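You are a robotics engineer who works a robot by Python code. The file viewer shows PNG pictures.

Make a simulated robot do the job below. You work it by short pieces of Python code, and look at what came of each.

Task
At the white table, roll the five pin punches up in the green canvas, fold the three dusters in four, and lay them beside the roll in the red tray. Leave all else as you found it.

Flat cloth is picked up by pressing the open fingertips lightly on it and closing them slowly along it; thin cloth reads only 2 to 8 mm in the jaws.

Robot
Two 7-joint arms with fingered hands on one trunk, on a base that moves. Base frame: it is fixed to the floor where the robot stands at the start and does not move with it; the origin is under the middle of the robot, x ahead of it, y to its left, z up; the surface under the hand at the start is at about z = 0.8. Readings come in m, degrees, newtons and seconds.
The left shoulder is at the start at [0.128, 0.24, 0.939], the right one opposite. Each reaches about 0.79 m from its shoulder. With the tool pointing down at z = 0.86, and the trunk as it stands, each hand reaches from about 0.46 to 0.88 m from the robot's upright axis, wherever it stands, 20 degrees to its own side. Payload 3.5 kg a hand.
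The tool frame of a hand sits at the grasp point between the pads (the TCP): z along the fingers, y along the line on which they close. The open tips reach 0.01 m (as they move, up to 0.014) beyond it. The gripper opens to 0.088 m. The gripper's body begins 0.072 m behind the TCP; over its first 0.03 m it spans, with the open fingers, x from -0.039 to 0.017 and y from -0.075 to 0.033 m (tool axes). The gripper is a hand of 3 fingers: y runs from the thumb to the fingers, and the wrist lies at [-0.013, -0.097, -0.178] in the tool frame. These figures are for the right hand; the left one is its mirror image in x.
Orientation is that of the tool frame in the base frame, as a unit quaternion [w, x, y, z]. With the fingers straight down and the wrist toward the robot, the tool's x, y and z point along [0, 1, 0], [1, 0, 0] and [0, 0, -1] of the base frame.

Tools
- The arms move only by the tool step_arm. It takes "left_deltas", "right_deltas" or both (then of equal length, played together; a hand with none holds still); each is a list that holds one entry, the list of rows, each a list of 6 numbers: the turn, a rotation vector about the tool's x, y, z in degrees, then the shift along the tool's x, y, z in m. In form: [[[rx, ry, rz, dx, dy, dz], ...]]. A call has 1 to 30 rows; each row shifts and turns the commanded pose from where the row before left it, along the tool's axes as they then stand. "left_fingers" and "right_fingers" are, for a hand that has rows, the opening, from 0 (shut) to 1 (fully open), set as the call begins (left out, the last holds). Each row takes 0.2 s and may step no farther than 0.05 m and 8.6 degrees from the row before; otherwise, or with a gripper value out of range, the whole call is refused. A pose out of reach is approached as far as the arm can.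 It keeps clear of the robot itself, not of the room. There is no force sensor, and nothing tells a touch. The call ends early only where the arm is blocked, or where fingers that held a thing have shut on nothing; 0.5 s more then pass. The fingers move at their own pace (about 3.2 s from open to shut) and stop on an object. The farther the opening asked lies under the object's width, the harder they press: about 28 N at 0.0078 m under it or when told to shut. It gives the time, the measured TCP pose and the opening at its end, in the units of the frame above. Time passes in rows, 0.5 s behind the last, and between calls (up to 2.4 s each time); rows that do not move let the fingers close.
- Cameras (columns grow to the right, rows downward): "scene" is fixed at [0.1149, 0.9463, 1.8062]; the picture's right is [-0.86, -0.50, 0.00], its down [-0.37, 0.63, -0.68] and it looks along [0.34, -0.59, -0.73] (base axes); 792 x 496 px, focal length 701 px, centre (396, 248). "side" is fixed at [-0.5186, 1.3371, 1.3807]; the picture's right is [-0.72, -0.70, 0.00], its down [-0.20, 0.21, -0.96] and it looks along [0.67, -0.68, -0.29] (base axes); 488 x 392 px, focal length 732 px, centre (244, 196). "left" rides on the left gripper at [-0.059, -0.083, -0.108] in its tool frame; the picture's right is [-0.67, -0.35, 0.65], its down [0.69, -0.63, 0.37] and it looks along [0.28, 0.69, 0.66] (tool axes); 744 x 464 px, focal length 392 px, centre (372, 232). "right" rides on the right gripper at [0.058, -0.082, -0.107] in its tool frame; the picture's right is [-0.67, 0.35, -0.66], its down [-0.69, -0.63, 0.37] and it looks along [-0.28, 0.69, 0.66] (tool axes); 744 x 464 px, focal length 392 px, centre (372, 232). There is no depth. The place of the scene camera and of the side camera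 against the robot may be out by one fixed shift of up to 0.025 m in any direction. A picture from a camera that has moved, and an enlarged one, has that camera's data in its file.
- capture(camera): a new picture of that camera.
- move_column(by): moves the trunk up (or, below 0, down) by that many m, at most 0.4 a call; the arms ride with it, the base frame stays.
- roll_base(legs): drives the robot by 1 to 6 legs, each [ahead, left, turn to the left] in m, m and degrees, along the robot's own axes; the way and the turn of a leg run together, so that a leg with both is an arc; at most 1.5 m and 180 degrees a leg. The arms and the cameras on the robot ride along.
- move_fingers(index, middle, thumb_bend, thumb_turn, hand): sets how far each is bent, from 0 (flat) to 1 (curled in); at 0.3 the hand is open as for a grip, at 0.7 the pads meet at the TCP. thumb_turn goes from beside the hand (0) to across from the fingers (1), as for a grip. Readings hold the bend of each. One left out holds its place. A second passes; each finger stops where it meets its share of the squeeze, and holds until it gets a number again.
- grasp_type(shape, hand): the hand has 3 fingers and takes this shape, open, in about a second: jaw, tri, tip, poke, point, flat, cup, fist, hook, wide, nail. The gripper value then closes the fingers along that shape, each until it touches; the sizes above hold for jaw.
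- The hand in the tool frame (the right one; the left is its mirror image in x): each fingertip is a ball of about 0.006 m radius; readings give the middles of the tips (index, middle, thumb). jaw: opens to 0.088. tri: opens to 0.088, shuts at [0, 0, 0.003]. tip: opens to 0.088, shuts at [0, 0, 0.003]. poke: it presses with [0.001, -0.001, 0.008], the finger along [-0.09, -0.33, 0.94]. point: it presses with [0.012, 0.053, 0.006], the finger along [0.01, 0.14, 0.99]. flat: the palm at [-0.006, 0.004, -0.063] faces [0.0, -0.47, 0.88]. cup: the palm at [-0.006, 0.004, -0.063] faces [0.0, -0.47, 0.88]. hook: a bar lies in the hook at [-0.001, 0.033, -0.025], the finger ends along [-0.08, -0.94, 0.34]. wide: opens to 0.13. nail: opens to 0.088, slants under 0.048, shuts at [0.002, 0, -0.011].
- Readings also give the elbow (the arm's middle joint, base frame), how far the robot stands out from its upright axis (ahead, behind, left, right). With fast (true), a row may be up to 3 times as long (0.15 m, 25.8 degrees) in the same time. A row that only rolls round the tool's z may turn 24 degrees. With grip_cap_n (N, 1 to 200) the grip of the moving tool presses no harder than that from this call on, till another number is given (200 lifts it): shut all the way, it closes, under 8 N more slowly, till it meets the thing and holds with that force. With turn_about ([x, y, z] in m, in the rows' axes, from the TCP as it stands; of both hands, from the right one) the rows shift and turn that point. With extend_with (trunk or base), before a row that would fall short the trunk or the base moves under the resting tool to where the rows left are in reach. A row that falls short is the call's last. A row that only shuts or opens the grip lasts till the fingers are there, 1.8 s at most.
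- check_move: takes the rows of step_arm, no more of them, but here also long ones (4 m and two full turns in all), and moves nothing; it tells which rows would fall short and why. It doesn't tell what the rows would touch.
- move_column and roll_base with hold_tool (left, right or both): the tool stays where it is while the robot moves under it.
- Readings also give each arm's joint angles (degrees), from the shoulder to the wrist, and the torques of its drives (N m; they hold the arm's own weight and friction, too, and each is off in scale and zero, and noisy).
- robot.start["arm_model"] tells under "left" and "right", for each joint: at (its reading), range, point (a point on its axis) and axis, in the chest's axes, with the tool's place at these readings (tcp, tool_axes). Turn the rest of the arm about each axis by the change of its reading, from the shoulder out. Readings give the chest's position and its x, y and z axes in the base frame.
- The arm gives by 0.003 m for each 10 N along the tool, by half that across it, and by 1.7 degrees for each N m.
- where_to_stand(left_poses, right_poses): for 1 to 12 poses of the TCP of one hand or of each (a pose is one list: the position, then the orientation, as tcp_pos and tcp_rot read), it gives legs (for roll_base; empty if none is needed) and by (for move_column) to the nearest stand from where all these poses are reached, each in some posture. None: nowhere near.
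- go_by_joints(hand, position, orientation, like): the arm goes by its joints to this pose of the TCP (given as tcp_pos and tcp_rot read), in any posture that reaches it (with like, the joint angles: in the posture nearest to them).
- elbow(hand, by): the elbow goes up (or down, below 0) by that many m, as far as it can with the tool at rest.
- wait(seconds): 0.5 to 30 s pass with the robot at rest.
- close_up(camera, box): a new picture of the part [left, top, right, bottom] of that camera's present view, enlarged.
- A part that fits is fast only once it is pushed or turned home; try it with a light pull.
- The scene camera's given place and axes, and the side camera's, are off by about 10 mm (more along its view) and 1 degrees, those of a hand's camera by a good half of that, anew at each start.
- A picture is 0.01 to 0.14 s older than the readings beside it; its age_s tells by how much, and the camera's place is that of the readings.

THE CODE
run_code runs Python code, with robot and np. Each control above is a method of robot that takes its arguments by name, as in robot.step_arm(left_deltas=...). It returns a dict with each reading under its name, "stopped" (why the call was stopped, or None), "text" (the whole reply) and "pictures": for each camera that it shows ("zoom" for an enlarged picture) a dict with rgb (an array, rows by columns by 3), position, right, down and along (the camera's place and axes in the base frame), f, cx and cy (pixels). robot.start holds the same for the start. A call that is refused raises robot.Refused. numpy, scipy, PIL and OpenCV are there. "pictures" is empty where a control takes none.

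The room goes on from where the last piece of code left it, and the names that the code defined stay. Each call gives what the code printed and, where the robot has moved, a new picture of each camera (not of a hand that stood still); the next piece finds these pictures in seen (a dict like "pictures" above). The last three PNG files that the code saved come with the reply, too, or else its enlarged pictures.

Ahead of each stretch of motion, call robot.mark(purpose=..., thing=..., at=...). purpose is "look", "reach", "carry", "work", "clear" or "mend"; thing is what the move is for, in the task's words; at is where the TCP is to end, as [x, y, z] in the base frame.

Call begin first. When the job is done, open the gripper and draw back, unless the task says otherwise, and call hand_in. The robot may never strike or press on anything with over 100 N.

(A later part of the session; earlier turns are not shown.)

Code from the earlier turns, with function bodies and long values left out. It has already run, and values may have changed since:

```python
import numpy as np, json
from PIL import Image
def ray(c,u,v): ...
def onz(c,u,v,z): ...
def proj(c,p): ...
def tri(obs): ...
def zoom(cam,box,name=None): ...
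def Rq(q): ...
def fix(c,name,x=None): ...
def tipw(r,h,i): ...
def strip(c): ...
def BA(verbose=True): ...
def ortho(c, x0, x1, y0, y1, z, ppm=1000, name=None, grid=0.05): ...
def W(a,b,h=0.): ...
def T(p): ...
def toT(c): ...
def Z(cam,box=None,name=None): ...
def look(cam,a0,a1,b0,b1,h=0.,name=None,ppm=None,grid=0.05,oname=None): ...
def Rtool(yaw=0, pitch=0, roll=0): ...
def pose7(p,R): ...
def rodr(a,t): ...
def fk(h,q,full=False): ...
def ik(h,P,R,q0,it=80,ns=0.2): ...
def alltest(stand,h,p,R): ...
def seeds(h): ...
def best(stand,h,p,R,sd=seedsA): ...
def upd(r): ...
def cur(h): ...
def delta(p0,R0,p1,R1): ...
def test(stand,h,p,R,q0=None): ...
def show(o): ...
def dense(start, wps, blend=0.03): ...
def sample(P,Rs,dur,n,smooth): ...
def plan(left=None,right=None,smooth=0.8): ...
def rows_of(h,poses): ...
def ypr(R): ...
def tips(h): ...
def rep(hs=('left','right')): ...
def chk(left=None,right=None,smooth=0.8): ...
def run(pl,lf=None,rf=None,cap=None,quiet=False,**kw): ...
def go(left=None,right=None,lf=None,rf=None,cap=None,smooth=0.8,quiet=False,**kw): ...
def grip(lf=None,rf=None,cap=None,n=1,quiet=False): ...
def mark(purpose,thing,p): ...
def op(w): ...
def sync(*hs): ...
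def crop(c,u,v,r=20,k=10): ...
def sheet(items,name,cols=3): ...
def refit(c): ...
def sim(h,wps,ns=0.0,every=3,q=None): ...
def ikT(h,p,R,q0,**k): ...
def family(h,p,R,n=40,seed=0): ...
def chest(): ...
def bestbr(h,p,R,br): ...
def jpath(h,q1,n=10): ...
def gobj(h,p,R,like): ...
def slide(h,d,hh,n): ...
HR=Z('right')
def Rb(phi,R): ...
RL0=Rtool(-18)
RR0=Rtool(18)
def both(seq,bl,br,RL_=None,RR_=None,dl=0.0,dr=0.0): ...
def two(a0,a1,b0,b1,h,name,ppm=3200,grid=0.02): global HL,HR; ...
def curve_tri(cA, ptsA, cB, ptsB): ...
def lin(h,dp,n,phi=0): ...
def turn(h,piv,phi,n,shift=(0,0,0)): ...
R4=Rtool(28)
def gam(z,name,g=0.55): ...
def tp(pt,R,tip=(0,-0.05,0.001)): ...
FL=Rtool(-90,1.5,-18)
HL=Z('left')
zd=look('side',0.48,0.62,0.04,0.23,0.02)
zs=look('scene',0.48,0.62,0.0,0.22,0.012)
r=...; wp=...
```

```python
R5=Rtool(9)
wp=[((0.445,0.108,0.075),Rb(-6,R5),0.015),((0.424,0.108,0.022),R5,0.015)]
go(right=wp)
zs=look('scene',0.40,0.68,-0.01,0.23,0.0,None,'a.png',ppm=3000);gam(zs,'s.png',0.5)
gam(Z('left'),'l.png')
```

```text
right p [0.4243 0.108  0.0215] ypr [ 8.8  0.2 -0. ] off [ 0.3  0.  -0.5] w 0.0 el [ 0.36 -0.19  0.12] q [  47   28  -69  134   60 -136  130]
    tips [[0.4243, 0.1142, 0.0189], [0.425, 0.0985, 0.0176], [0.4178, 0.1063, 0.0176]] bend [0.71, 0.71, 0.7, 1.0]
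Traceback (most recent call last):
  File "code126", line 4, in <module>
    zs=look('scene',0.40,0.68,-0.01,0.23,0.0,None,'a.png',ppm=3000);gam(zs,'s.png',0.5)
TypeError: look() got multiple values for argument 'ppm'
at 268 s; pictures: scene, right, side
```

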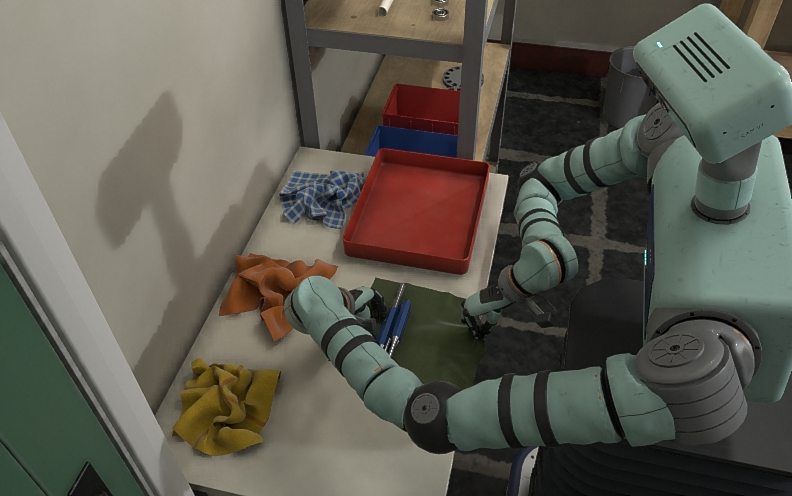

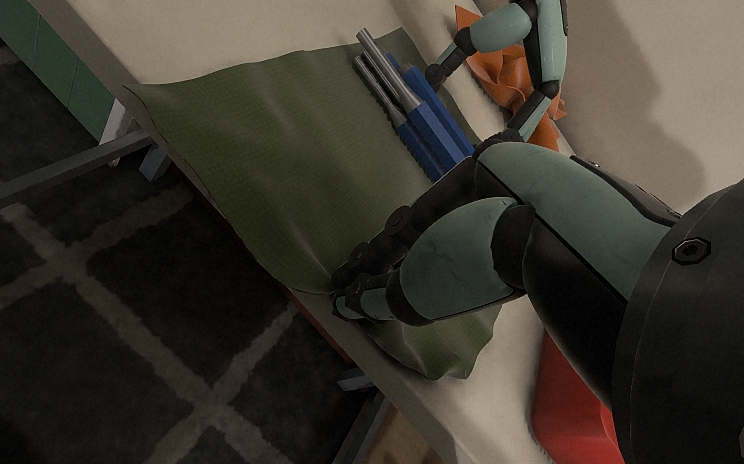

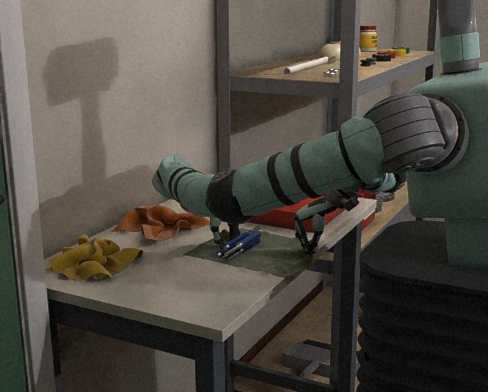

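```python
wl=[((0.612,0.127,0.05),FL,0.012),((0.625,0.165,0.085),Rtool(-55,0,-9),0.03),((0.64,0.178,0.075),RL0,0.03)]
wr=[((0.43,0.106,0.06),R5,0.012),((0.53,0.06,0.09),Rtool(14),0.035),((0.632,0.042,0.075),RR0,0.03)]
r=chk(left=wl,right=wr);sim('left',wl);sim('right',wr)
```

```text
16 rows: every row is in reach
left fingertips at the last pose, as now bent (base frame): [[0.589, 0.343, 0.872], [0.59, 0.357, 0.872], [0.539, 0.351, 0.873]]
right fingertips at the last pose, as now bent (base frame): [[0.591, 0.222, 0.872], [0.6, 0.208, 0.871], [0.589, 0.212, 0.871]]
0 [0.61 0.13 0.01] err 0.000 m 36 [ 70  21 -54  52 128 -88 -26] el [0.44 0.39 0.21] wr [0.67 0.23 0.18]
3 [0.61 0.13 0.05] err 0.000 m 34 [ 73  23 -54  55 130 -90 -22] el [0.44 0.4  0.23] wr [0.68 0.23 0.21]
6 [0.62 0.15 0.07] err 0.000 m 48 [ 70  34 -56  75 116 -74  -4] el [0.43 0.46 0.24] wr [0.64 0.25 0.24]
9 [0.63 0.17 0.08] err 0.000 m 53 [ 71  43 -60  91  95 -63  25] el [0.43 0.5  0.26] wr [0.6  0.27 0.26]
12 [0.63 0.17 0.08] err 0.000 m 46 [ 73  44 -65  98  74 -68  60] el [0.43 0.5  0.27] wr [0.57 0.24 0.26]
15 [0.64 0.18 0.08] err 0.000 m 44 [ 74  42 -67 100  67 -80  83] el [0.43 0.48 0.27] wr [0.55 0.22 0.25]
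0 [0.42 0.11 0.03] err 0.000 m 11 [  47   28  -68  133   61 -135  129] el [ 0.36 -0.19  0.12] wr [0.33 0.08 0.2 ]
3 [0.43 0.1  0.06] err 0.000 m 9 [  49   27  -62  135   71 -143  132] el [ 0.37 -0.19  0.13] wr [0.34 0.08 0.24]
6 [0.51 0.07 0.08] err 0.000 m 15 [  53   38  -51  129   69 -120  105] el [ 0.38 -0.24  0.17] wr [0.42 0.03 0.26]
9 [0.6  0.05 0.08] err 0.000 m 32 [  55   40  -46  112   66 -100   81] el [ 0.39 -0.24  0.19] wr [0.51 0.01 0.26]
11 [0.63 0.04 0.08] err 0.000 m 40 [ 57  39 -45 104  65 -93  72] el [ 0.39 -0.24  0.19] wr [ 0.54 -0.    0.25]
at 268 s; pictures: scene, side
```

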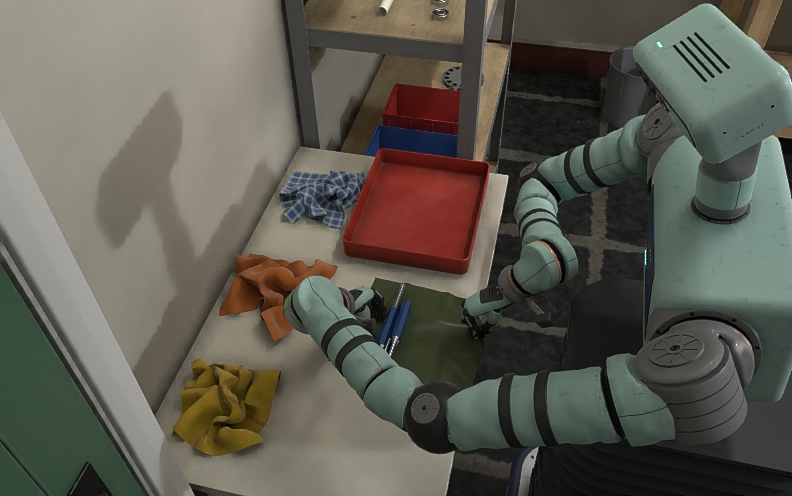

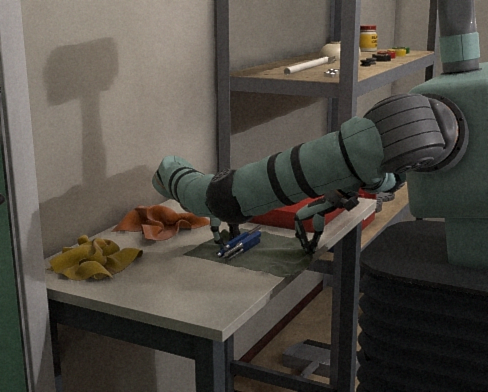

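```python
mark('clear','green canvas',(0.43,0.106,0.06))
grip(rf=op(0.034),quiet=True)
mark('reach','green canvas',(0.64,0.178,0.075))
go(left=wl,right=wr,lf=op(0.034),rf=op(0.034))
two(0.54,0.70,-0.03,0.25,0.001,'a.png',ppm=3200)
zs=look('scene',0.40,0.70,-0.01,0.23,0.0);gam(zs,'s.png',0.6)
```

```text
left p [0.64   0.1779 0.0752] ypr [-17.9   0.2  -0.1] off [ 0.  -0.1  0.2] w 0.0331 el [0.43 0.48 0.26] q [ 74  42 -66 101  67 -82  84]
    tips [[0.6603, 0.1668, 0.0724], [0.6637, 0.1795, 0.0718], [0.6183, 0.1849, 0.0737]] bend [0.54, 0.55, 0.55, 1.0]
right p [0.632  0.0422 0.0741] ypr [18.   0.1 -0.2] off [-0.   0.2 -0.9] w 0.0331 el [ 0.39 -0.24  0.19] q [ 56  39 -45 106  65 -94  73]
    tips [[0.6529, 0.053, 0.071], [0.6566, 0.041, 0.0712], [0.6091, 0.0351, 0.0708]] bend [0.54, 0.54, 0.55, 1.0]
at 272 s; pictures: scene, right, left, side, a.png, s.png
```

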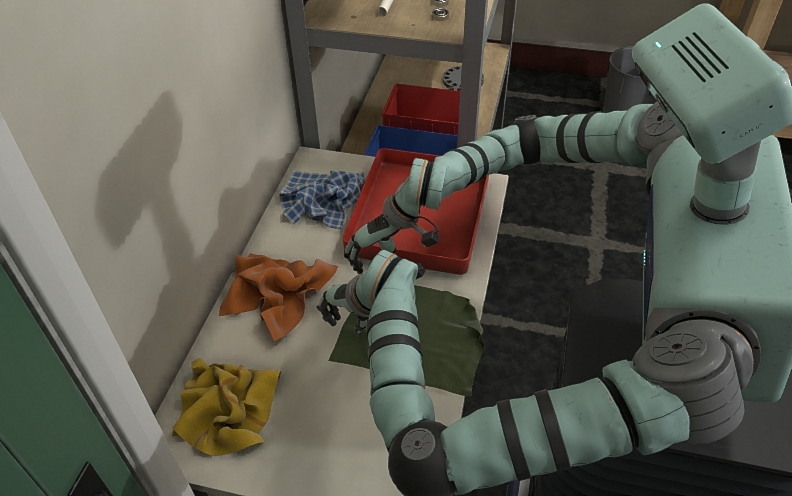

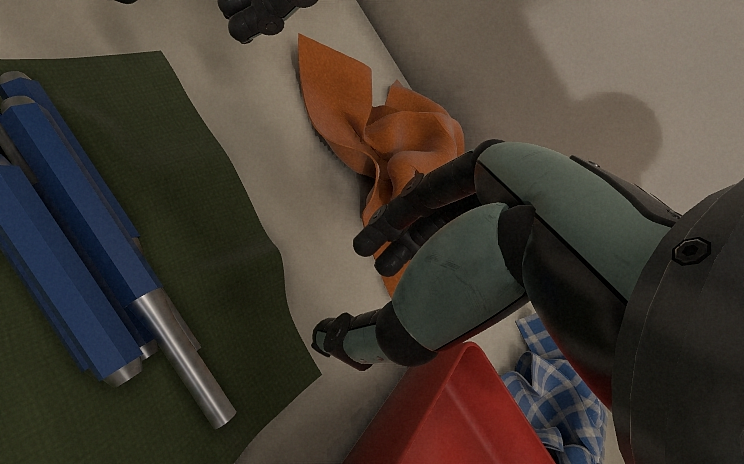

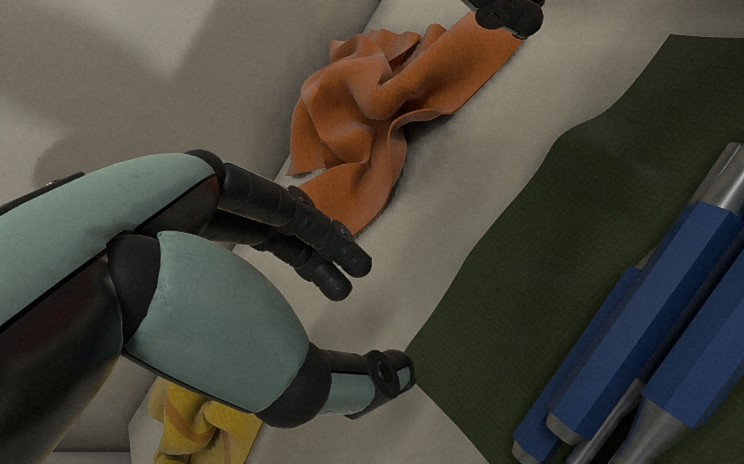

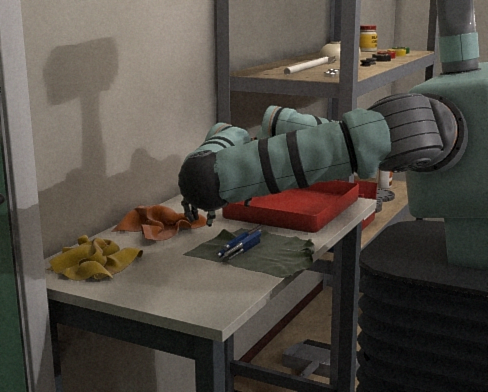

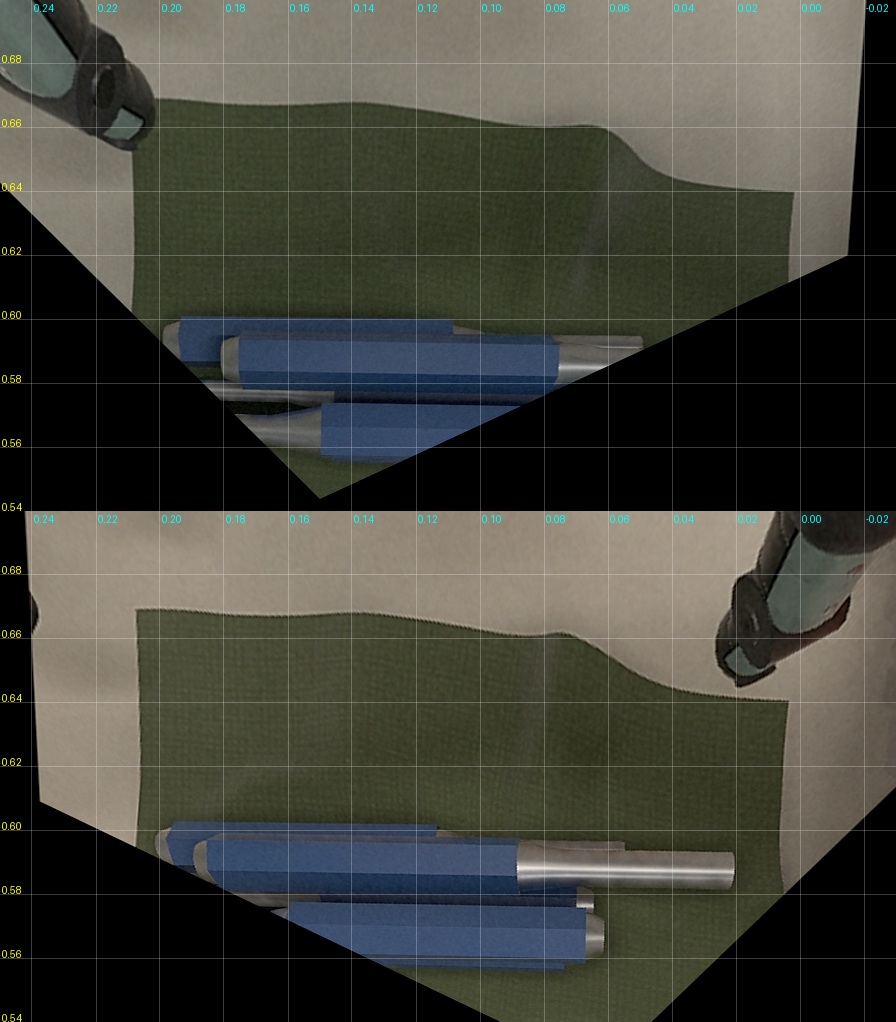

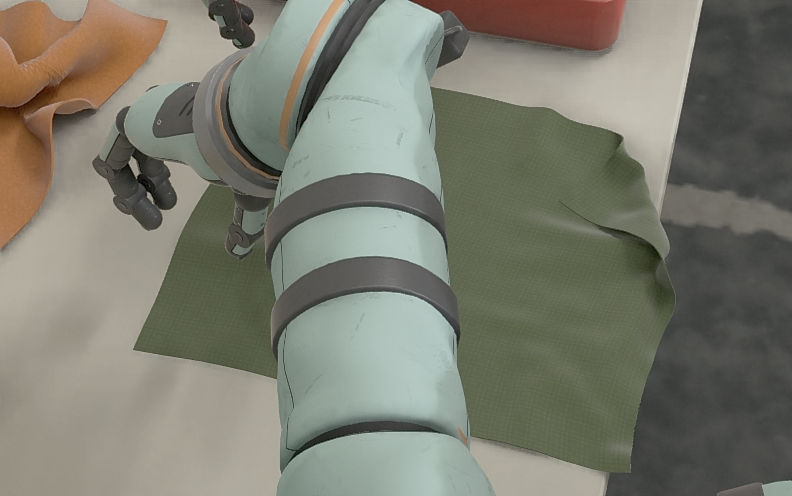

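```python
zd=look('side',0.54,0.62,0.02,0.22,0.012);gam(zd,'d.png',0.55)
ims=[]
for hh in (0.026,0.030):
    a=ortho(HL,0.545,0.61,0.01,0.21,hh,4500,None,0.01);b=ortho(HR,0.545,0.61,0.01,0.21,hh,4500,None,0.01)
    ims+= [np.array(a),np.array(b)]
Image.fromarray(np.vstack(ims)).save('a.png')
```

```text
at 272 s; pictures: d.png, a.png
```

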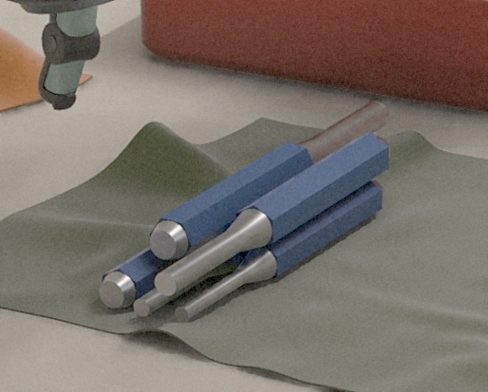

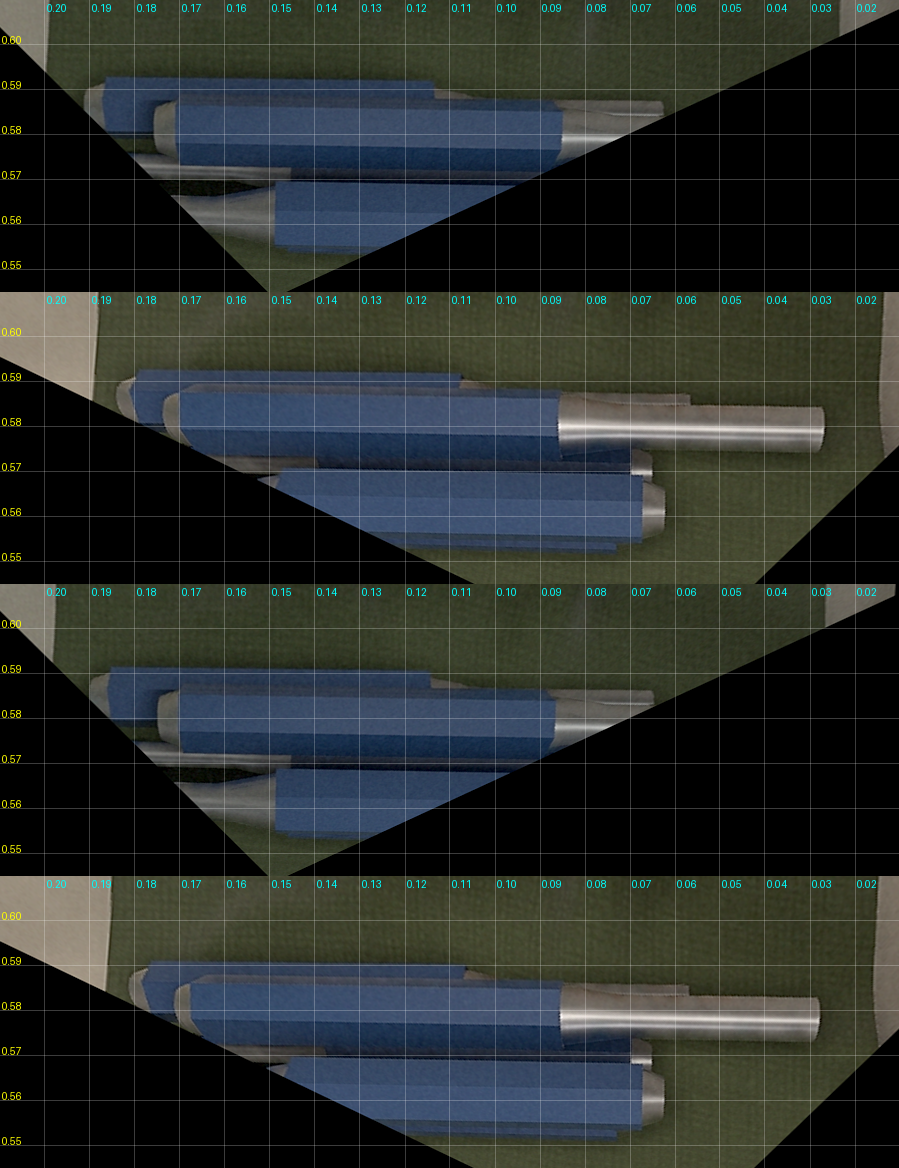

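```python
RLp=Rtool(-18,-0.6);RRp=Rtool(18,-2.0)
mark('reach','green canvas',(0.655,0.172,0.007))
go(left=[((0.655,0.172,0.022),RLp,0.02),((0.655,0.172,0.007),RLp,0.006)],right=[((0.633,0.030,0.022),RRp,0.02),((0.633,0.030,0.0072),RRp,0.006)])
zd=look('side',0.54,0.70,0.0,0.22,0.012);gam(zd,'d.png',0.55)
```

```text
left p [0.6546 0.1715 0.0097] ypr [-18.   -0.3   0.2] off [-0.4 -0.5  2.7] w 0.0338 el [0.43 0.46 0.23] q [ 69  36 -68  90  58 -73  78]
    tips [[0.6763, 0.1592, 0.0065], [0.6789, 0.1727, 0.0074], [0.6328, 0.1785, 0.0084]] bend [0.54, 0.55, 0.55, 1.0]
right p [0.6326 0.03   0.0095] ypr [18.1 -1.8  0.2] off [-0.4  0.   2.3] w 0.0334 el [ 0.37 -0.24  0.17] q [ 51  38 -47  99  58 -84  66]
    tips [[0.6534, 0.0408, 0.0057], [0.6571, 0.0289, 0.0057], [0.6097, 0.0228, 0.007]] bend [0.54, 0.54, 0.55, 1.0]
at 274 s; pictures: scene, right, left, side, d.png
```

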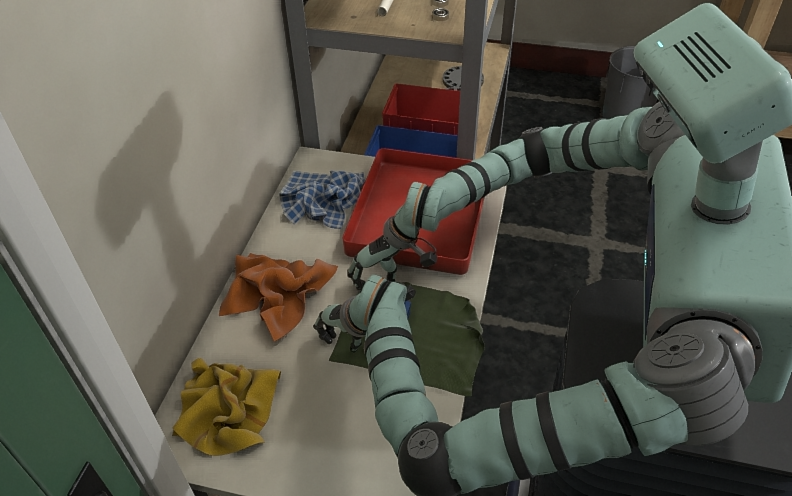

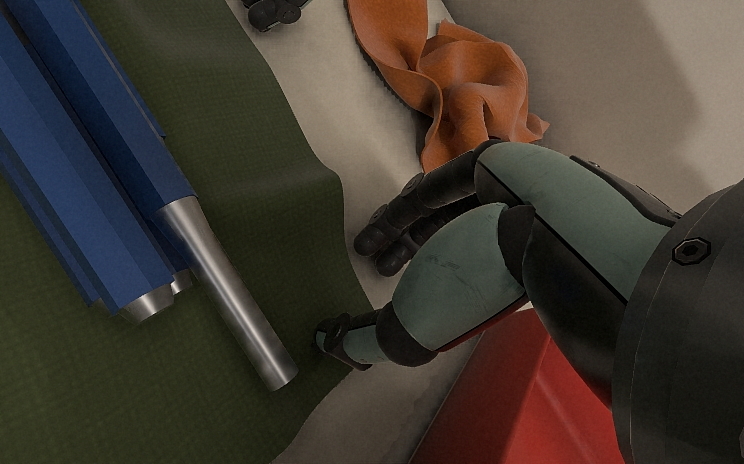

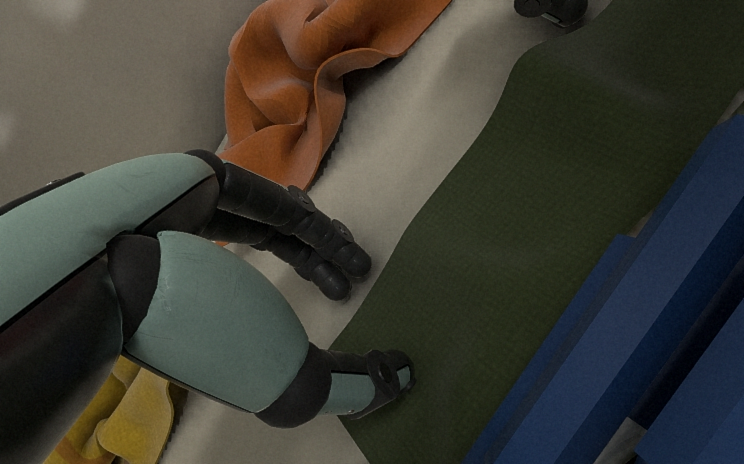

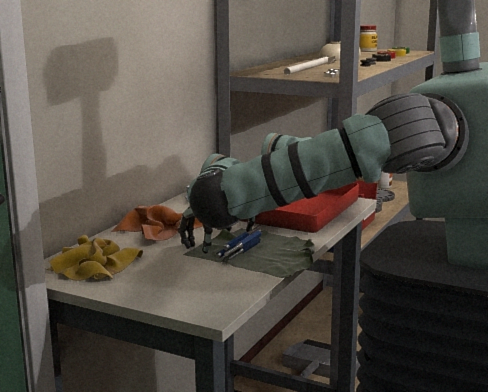

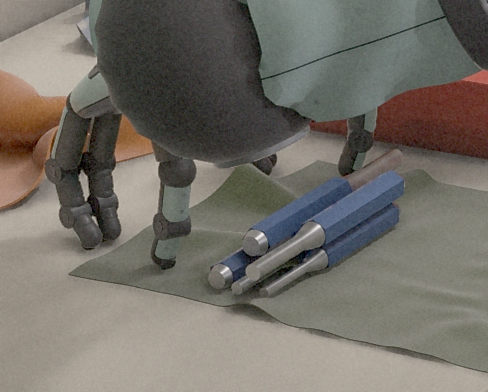

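```python
mark('work','green canvas',(0.641,0.176,0.007))
pl={'left':slide('left',-0.014,0.0072,6)+[None],'right':slide('right',-0.003,0.0074,6)+[None]}
for h in pl: pl[h][-1]=pl[h][-2]
run(pl,lf=0,rf=0,cap=7,quiet=True)
grip(lf=0,rf=0,cap=7)
zd=look('side',0.54,0.70,0.0,0.22,0.012);gam(zd,'d.png',0.55)
```

```text
left p [0.6412 0.1756 0.0104] ypr [-18.1  -0.4   0.1] off [-0.4 -0.8  3.2] w 0.0 el [0.42 0.47 0.23] q [ 68  37 -68  94  58 -75  81]
    tips [[0.6432, 0.169, 0.0068], [0.6437, 0.1851, 0.0067], [0.6351, 0.1763, 0.0068]] bend [0.69, 0.72, 0.7, 1.0]
right p [0.6292 0.0294 0.0093] ypr [18.1 -1.9  0.2] off [-1.   0.4  1.9] w 0.0 el [ 0.37 -0.24  0.17] q [ 51  38 -47 100  58 -84  66]
    tips [[0.63, 0.036, 0.0052], [0.6307, 0.0194, 0.0064], [0.6298, 0.0278, 0.0062]] bend [0.69, 0.72, 0.32, 1.0]
at 277 s; pictures: scene, right, left, side, d.png
```

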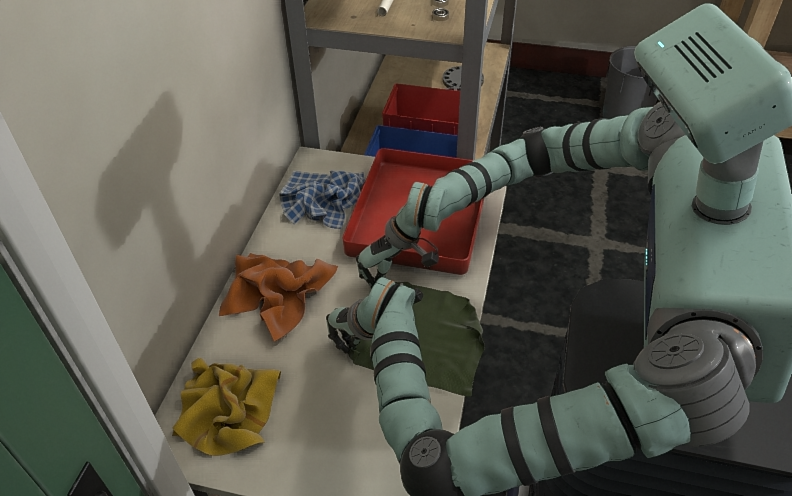

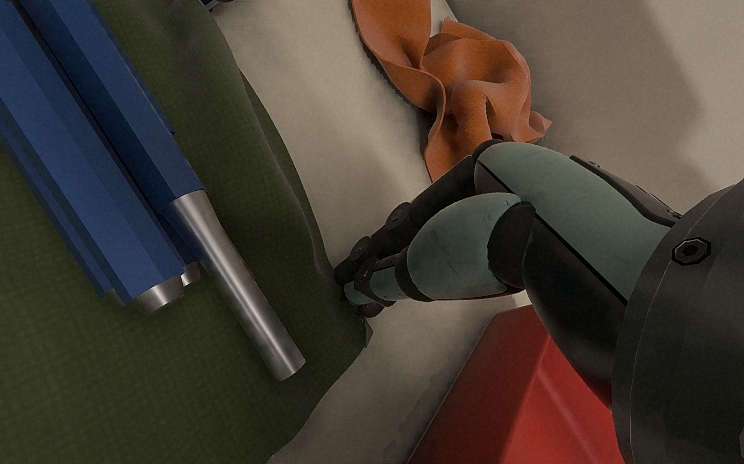

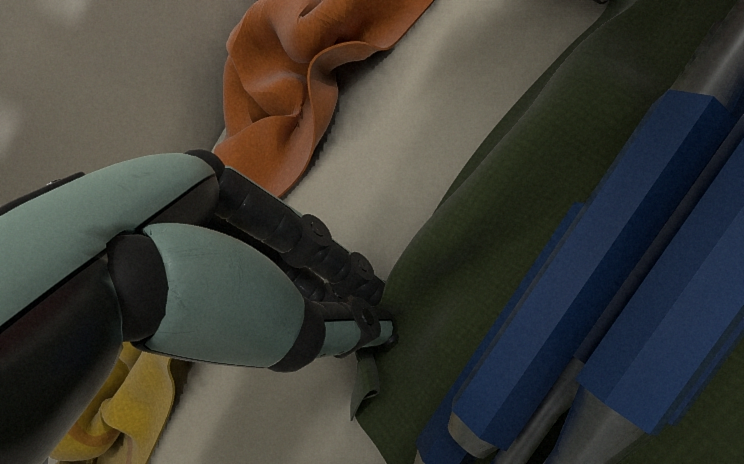

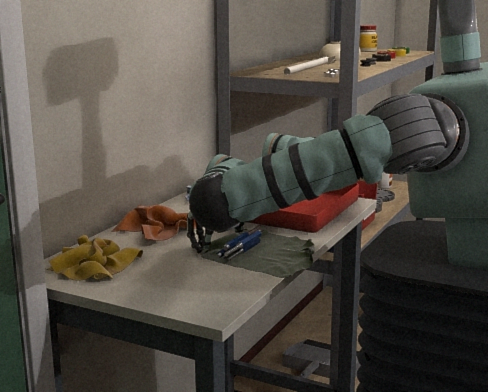

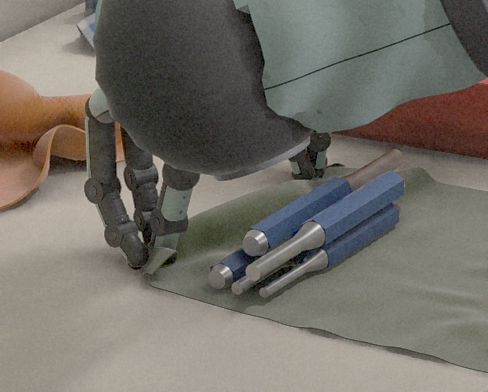

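```python
gam(Z('right',[270,200,450,380]),'r.png',0.45)
gam(Z('left',[290,230,470,440]),'l.png',0.45)
zs=look('scene',0.60,0.68,-0.01,0.07,0.0);gam(zs,'s.png',0.5)
```

```text
at 277 s; pictures: r.png, l.png, s.png
```

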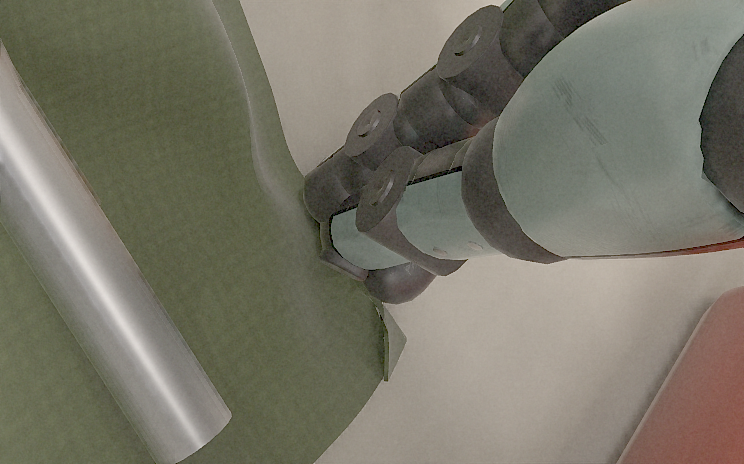

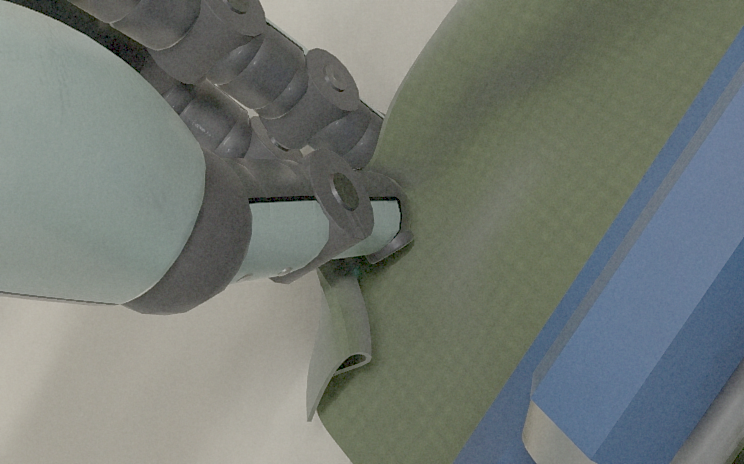

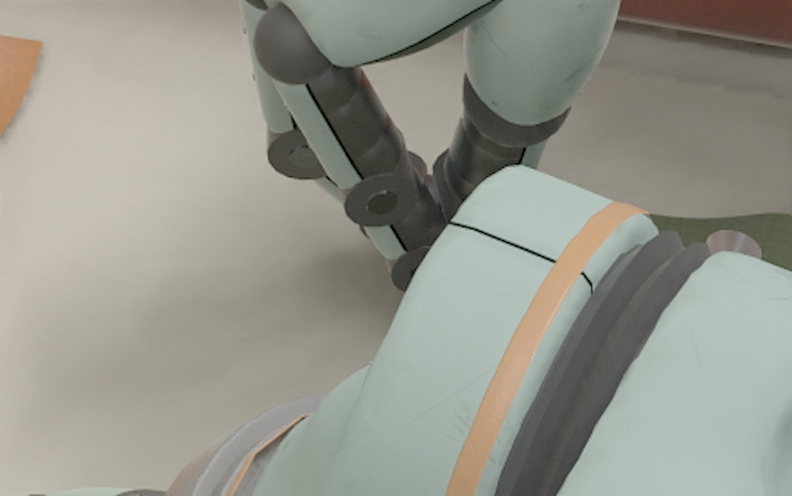

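```python
mark('work','green canvas',(0.608,0.178,0.042))
go(left=[((0.636,0.177,0.020),RLp,0.006),((0.622,0.178,0.035),RLp,0.006)],right=[((0.628,0.028,0.020),RRp,0.006),((0.620,0.026,0.034),RRp,0.006)])
zd=look('side',0.54,0.68,0.0,0.22,0.012);gam(zd,'d.png',0.55)
```

```text
left p [0.6219 0.1779 0.0345] ypr [-18.   -0.5  -0. ] off [-0.1 -0.1 -0.5] w 0.0 el [0.43 0.49 0.24] q [ 70  40 -69 102  61 -80  86]
    tips [[0.6246, 0.1718, 0.0309], [0.6243, 0.1874, 0.0308], [0.6157, 0.1786, 0.031]] bend [0.69, 0.72, 0.7, 1.0]
right p [0.62   0.0266 0.0334] ypr [18.1 -2.1  0.2] off [ 0.   0.6 -0.6] w 0.0 el [ 0.37 -0.25  0.17] q [ 51  40 -46 105  62 -90  70]
    tips [[0.6197, 0.033, 0.0309], [0.6226, 0.0166, 0.0303], [0.6159, 0.0248, 0.0312]] bend [0.69, 0.72, 0.7, 1.0]
at 280 s; pictures: scene, right, left, side, d.png
```

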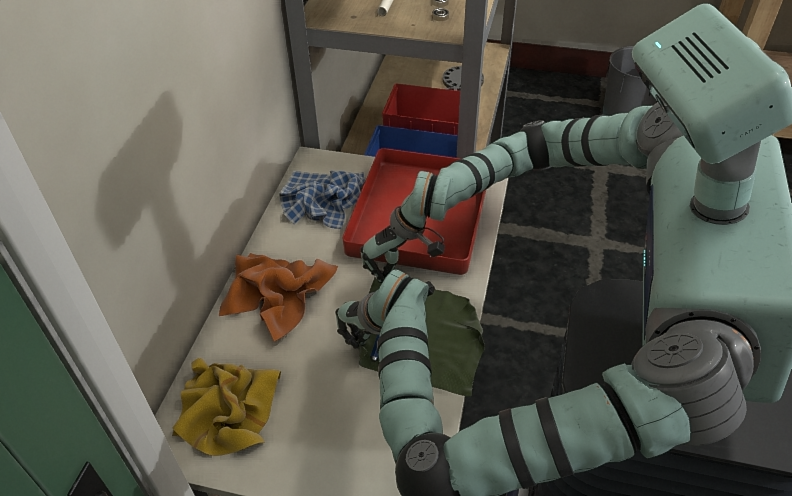

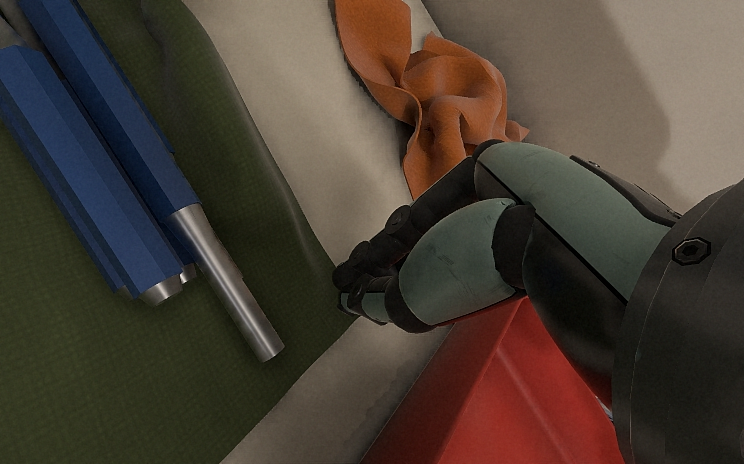

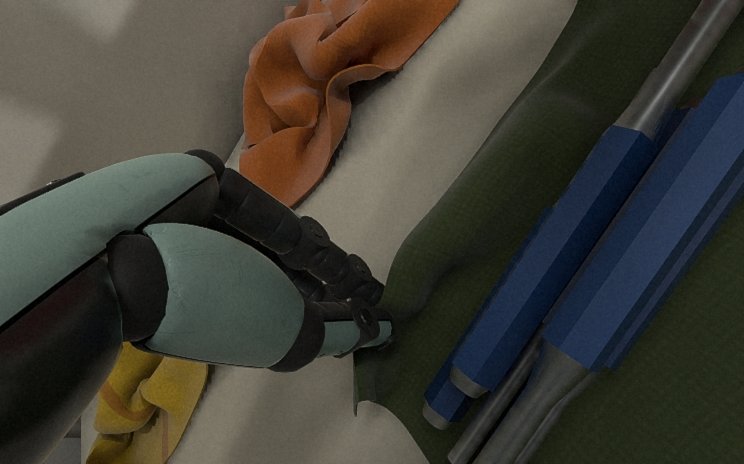

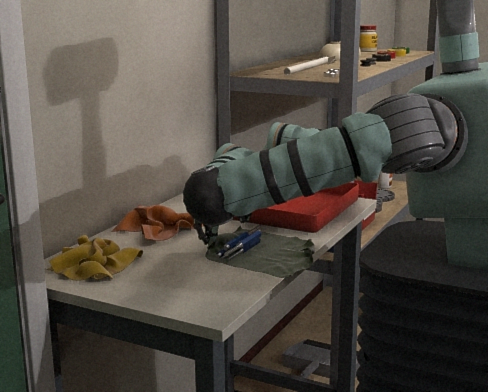

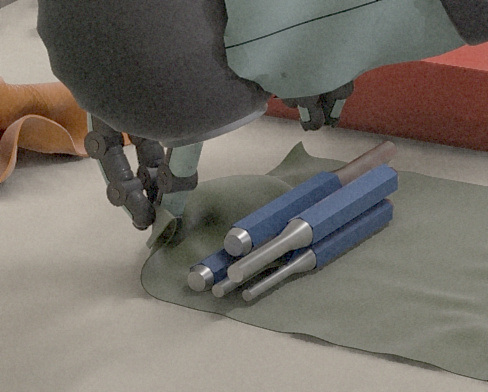

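```python
HL=Z('left');HR=Z('right');gam(HL,'l.png',0.5);gam(HR,'r.png',0.5)
zd=look('side',0.58,0.66,-0.01,0.19,0.012);Image.fromarray((255*(zd['rgb']/255.)**0.5).astype('u1')).resize((976,784),Image.BICUBIC).save('d.png')
```

```text
at 281 s; pictures: l.png, r.png, d.png
```

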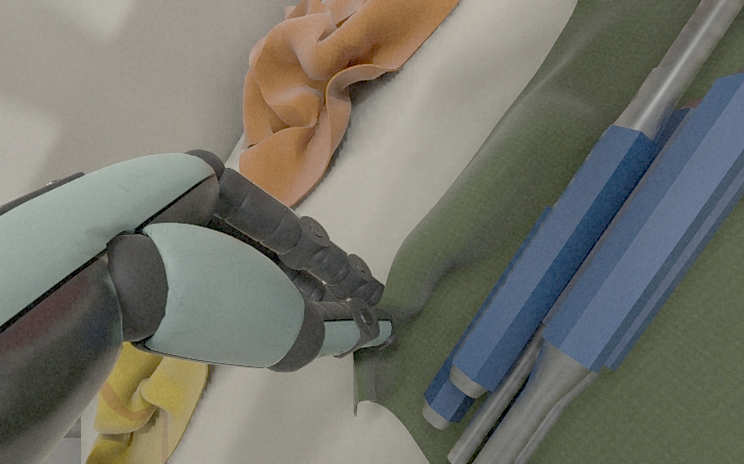

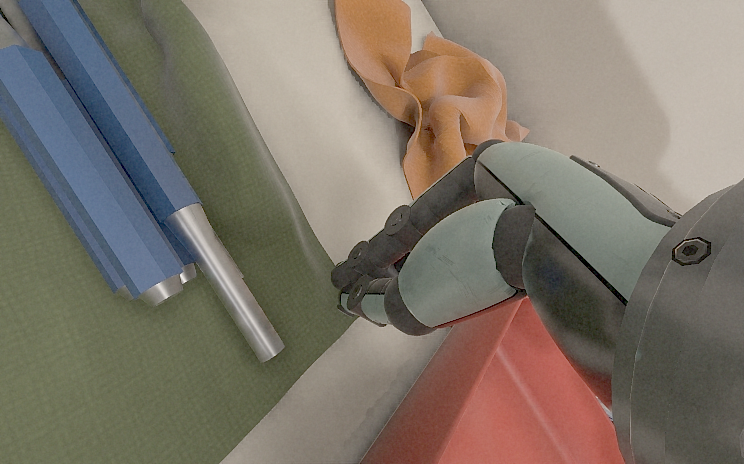

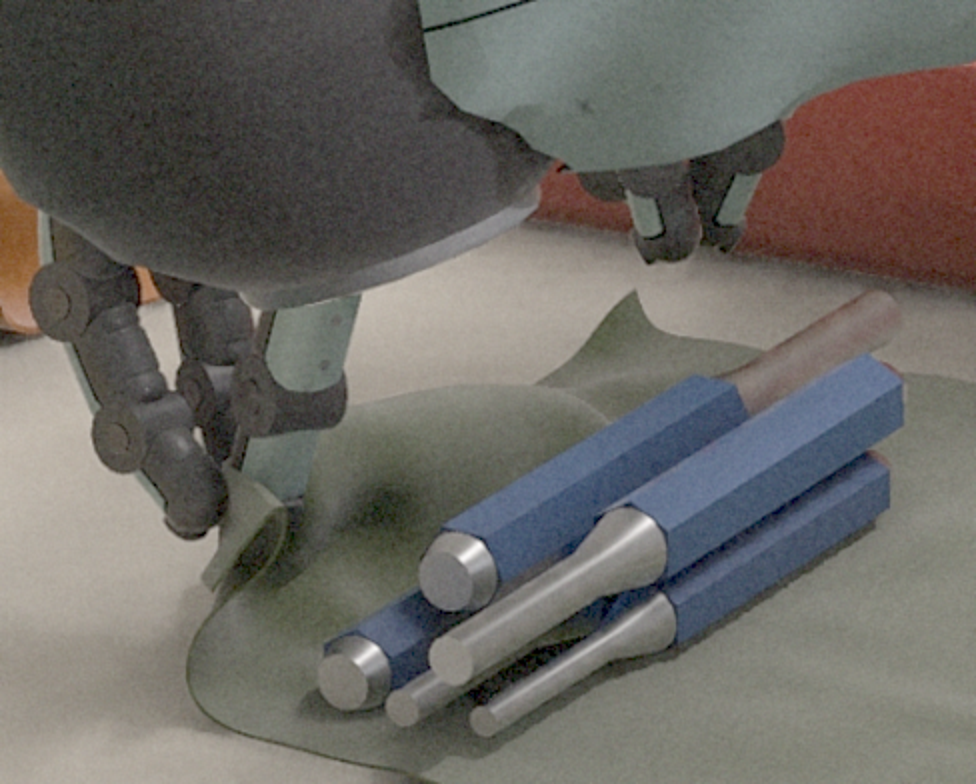

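```python
ptsL=[(577,3),(560,35),(535,75),(510,108),(480,150),(450,190),(420,222)]
ptsR=[(180,0),(205,32),(228,70),(245,105),(265,142),(285,180),(305,215),(330,260)]
o=curve_tri(HL,ptsL,HR,ptsR)
two(0.55,0.68,-0.02,0.22,0.002,'a.png',ppm=3800)
print(onz(zd,636/2,291/2,0.012),onz(zd,636/2,291/2,0.008))
```

```text
[0.6164 0.048  0.0322] [0. 0.]
[0.6334 0.0435 0.0108] [0. 0.]
[ 0.6486  0.0508 -0.0072] [0. 0.]
[0.6419 0.0743 0.0031] [0. 0.]
[0.6445 0.096  0.0022] [0. 0.]
[0.6447 0.1185 0.0048] [0. 0.]
[0.6275 0.1387 0.0288] [0. 0.]
[0.6347 0.017  0.012 ] [0.6401 0.0069 0.008 ]
at 281 s; pictures: a.png
```

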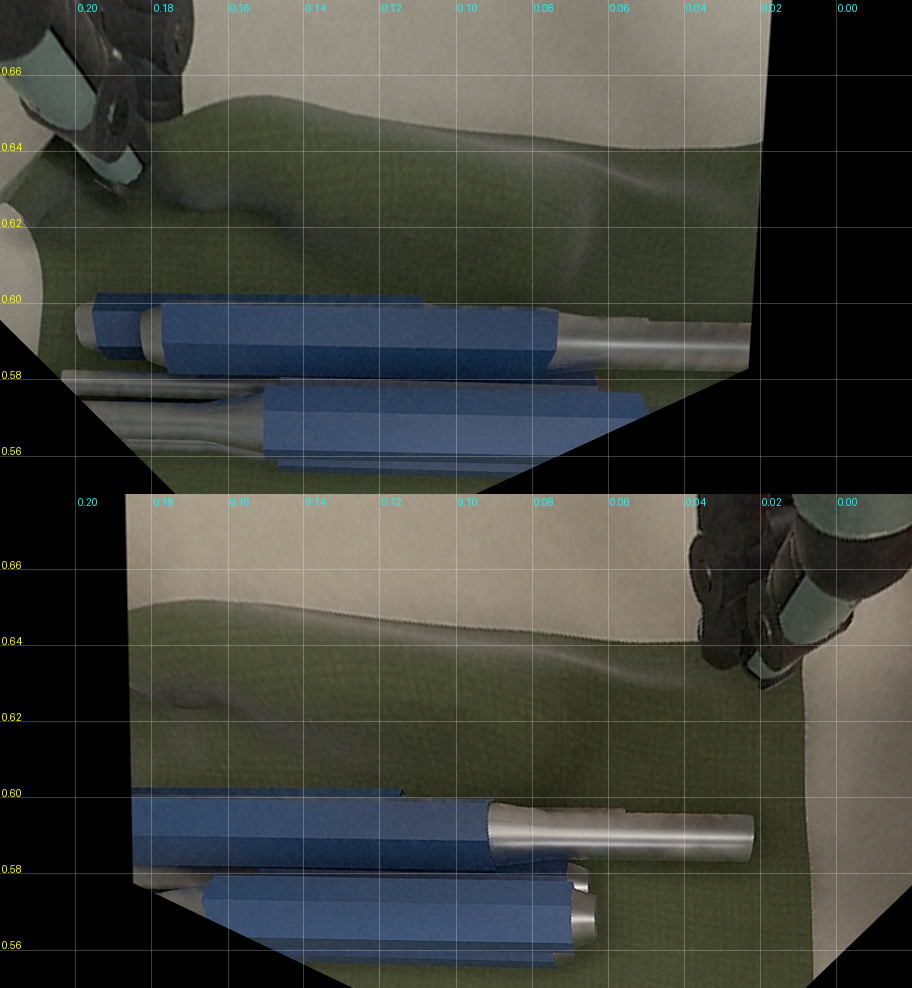

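```python
mark('work','green canvas',(0.603,0.180,0.045))
go(left=[((0.603,0.180,0.045),RLp,0.005)],right=[((0.640,0.040,0.036),RRp,0.008)],rf=op(0.034))
zd=look('side',0.56,0.67,-0.01,0.21,0.012);Image.fromarray((255*(zd['rgb']/255.)**0.5).astype('u1')).resize((976,784),Image.BICUBIC).save('d.png')
gam(Z('right'),'r.png',0.55)
```

```text
left p [0.6033 0.1801 0.0443] ypr [-18.   -0.5  -0. ] off [ 0.3  0.1 -0.7] w 0.0 el [0.42 0.49 0.24] q [ 69  42 -68 107  62 -84  90]
    tips [[0.606, 0.1741, 0.0407], [0.6057, 0.1896, 0.0406], [0.5971, 0.1809, 0.0408]] bend [0.69, 0.72, 0.7, 1.0]
right p [0.6396 0.0402 0.0357] ypr [18.1 -2.1  0.1] off [-0.4  0.2 -0.3] w 0.035 el [ 0.39 -0.23  0.18] q [ 54  37 -46 100  62 -89  68]
    tips [[0.6599, 0.0514, 0.0317], [0.6644, 0.0392, 0.0322], [0.6174, 0.0325, 0.0347]] bend [0.54, 0.54, 0.54, 1.0]
at 283 s; pictures: scene, right, left, side, d.png, r.png
```

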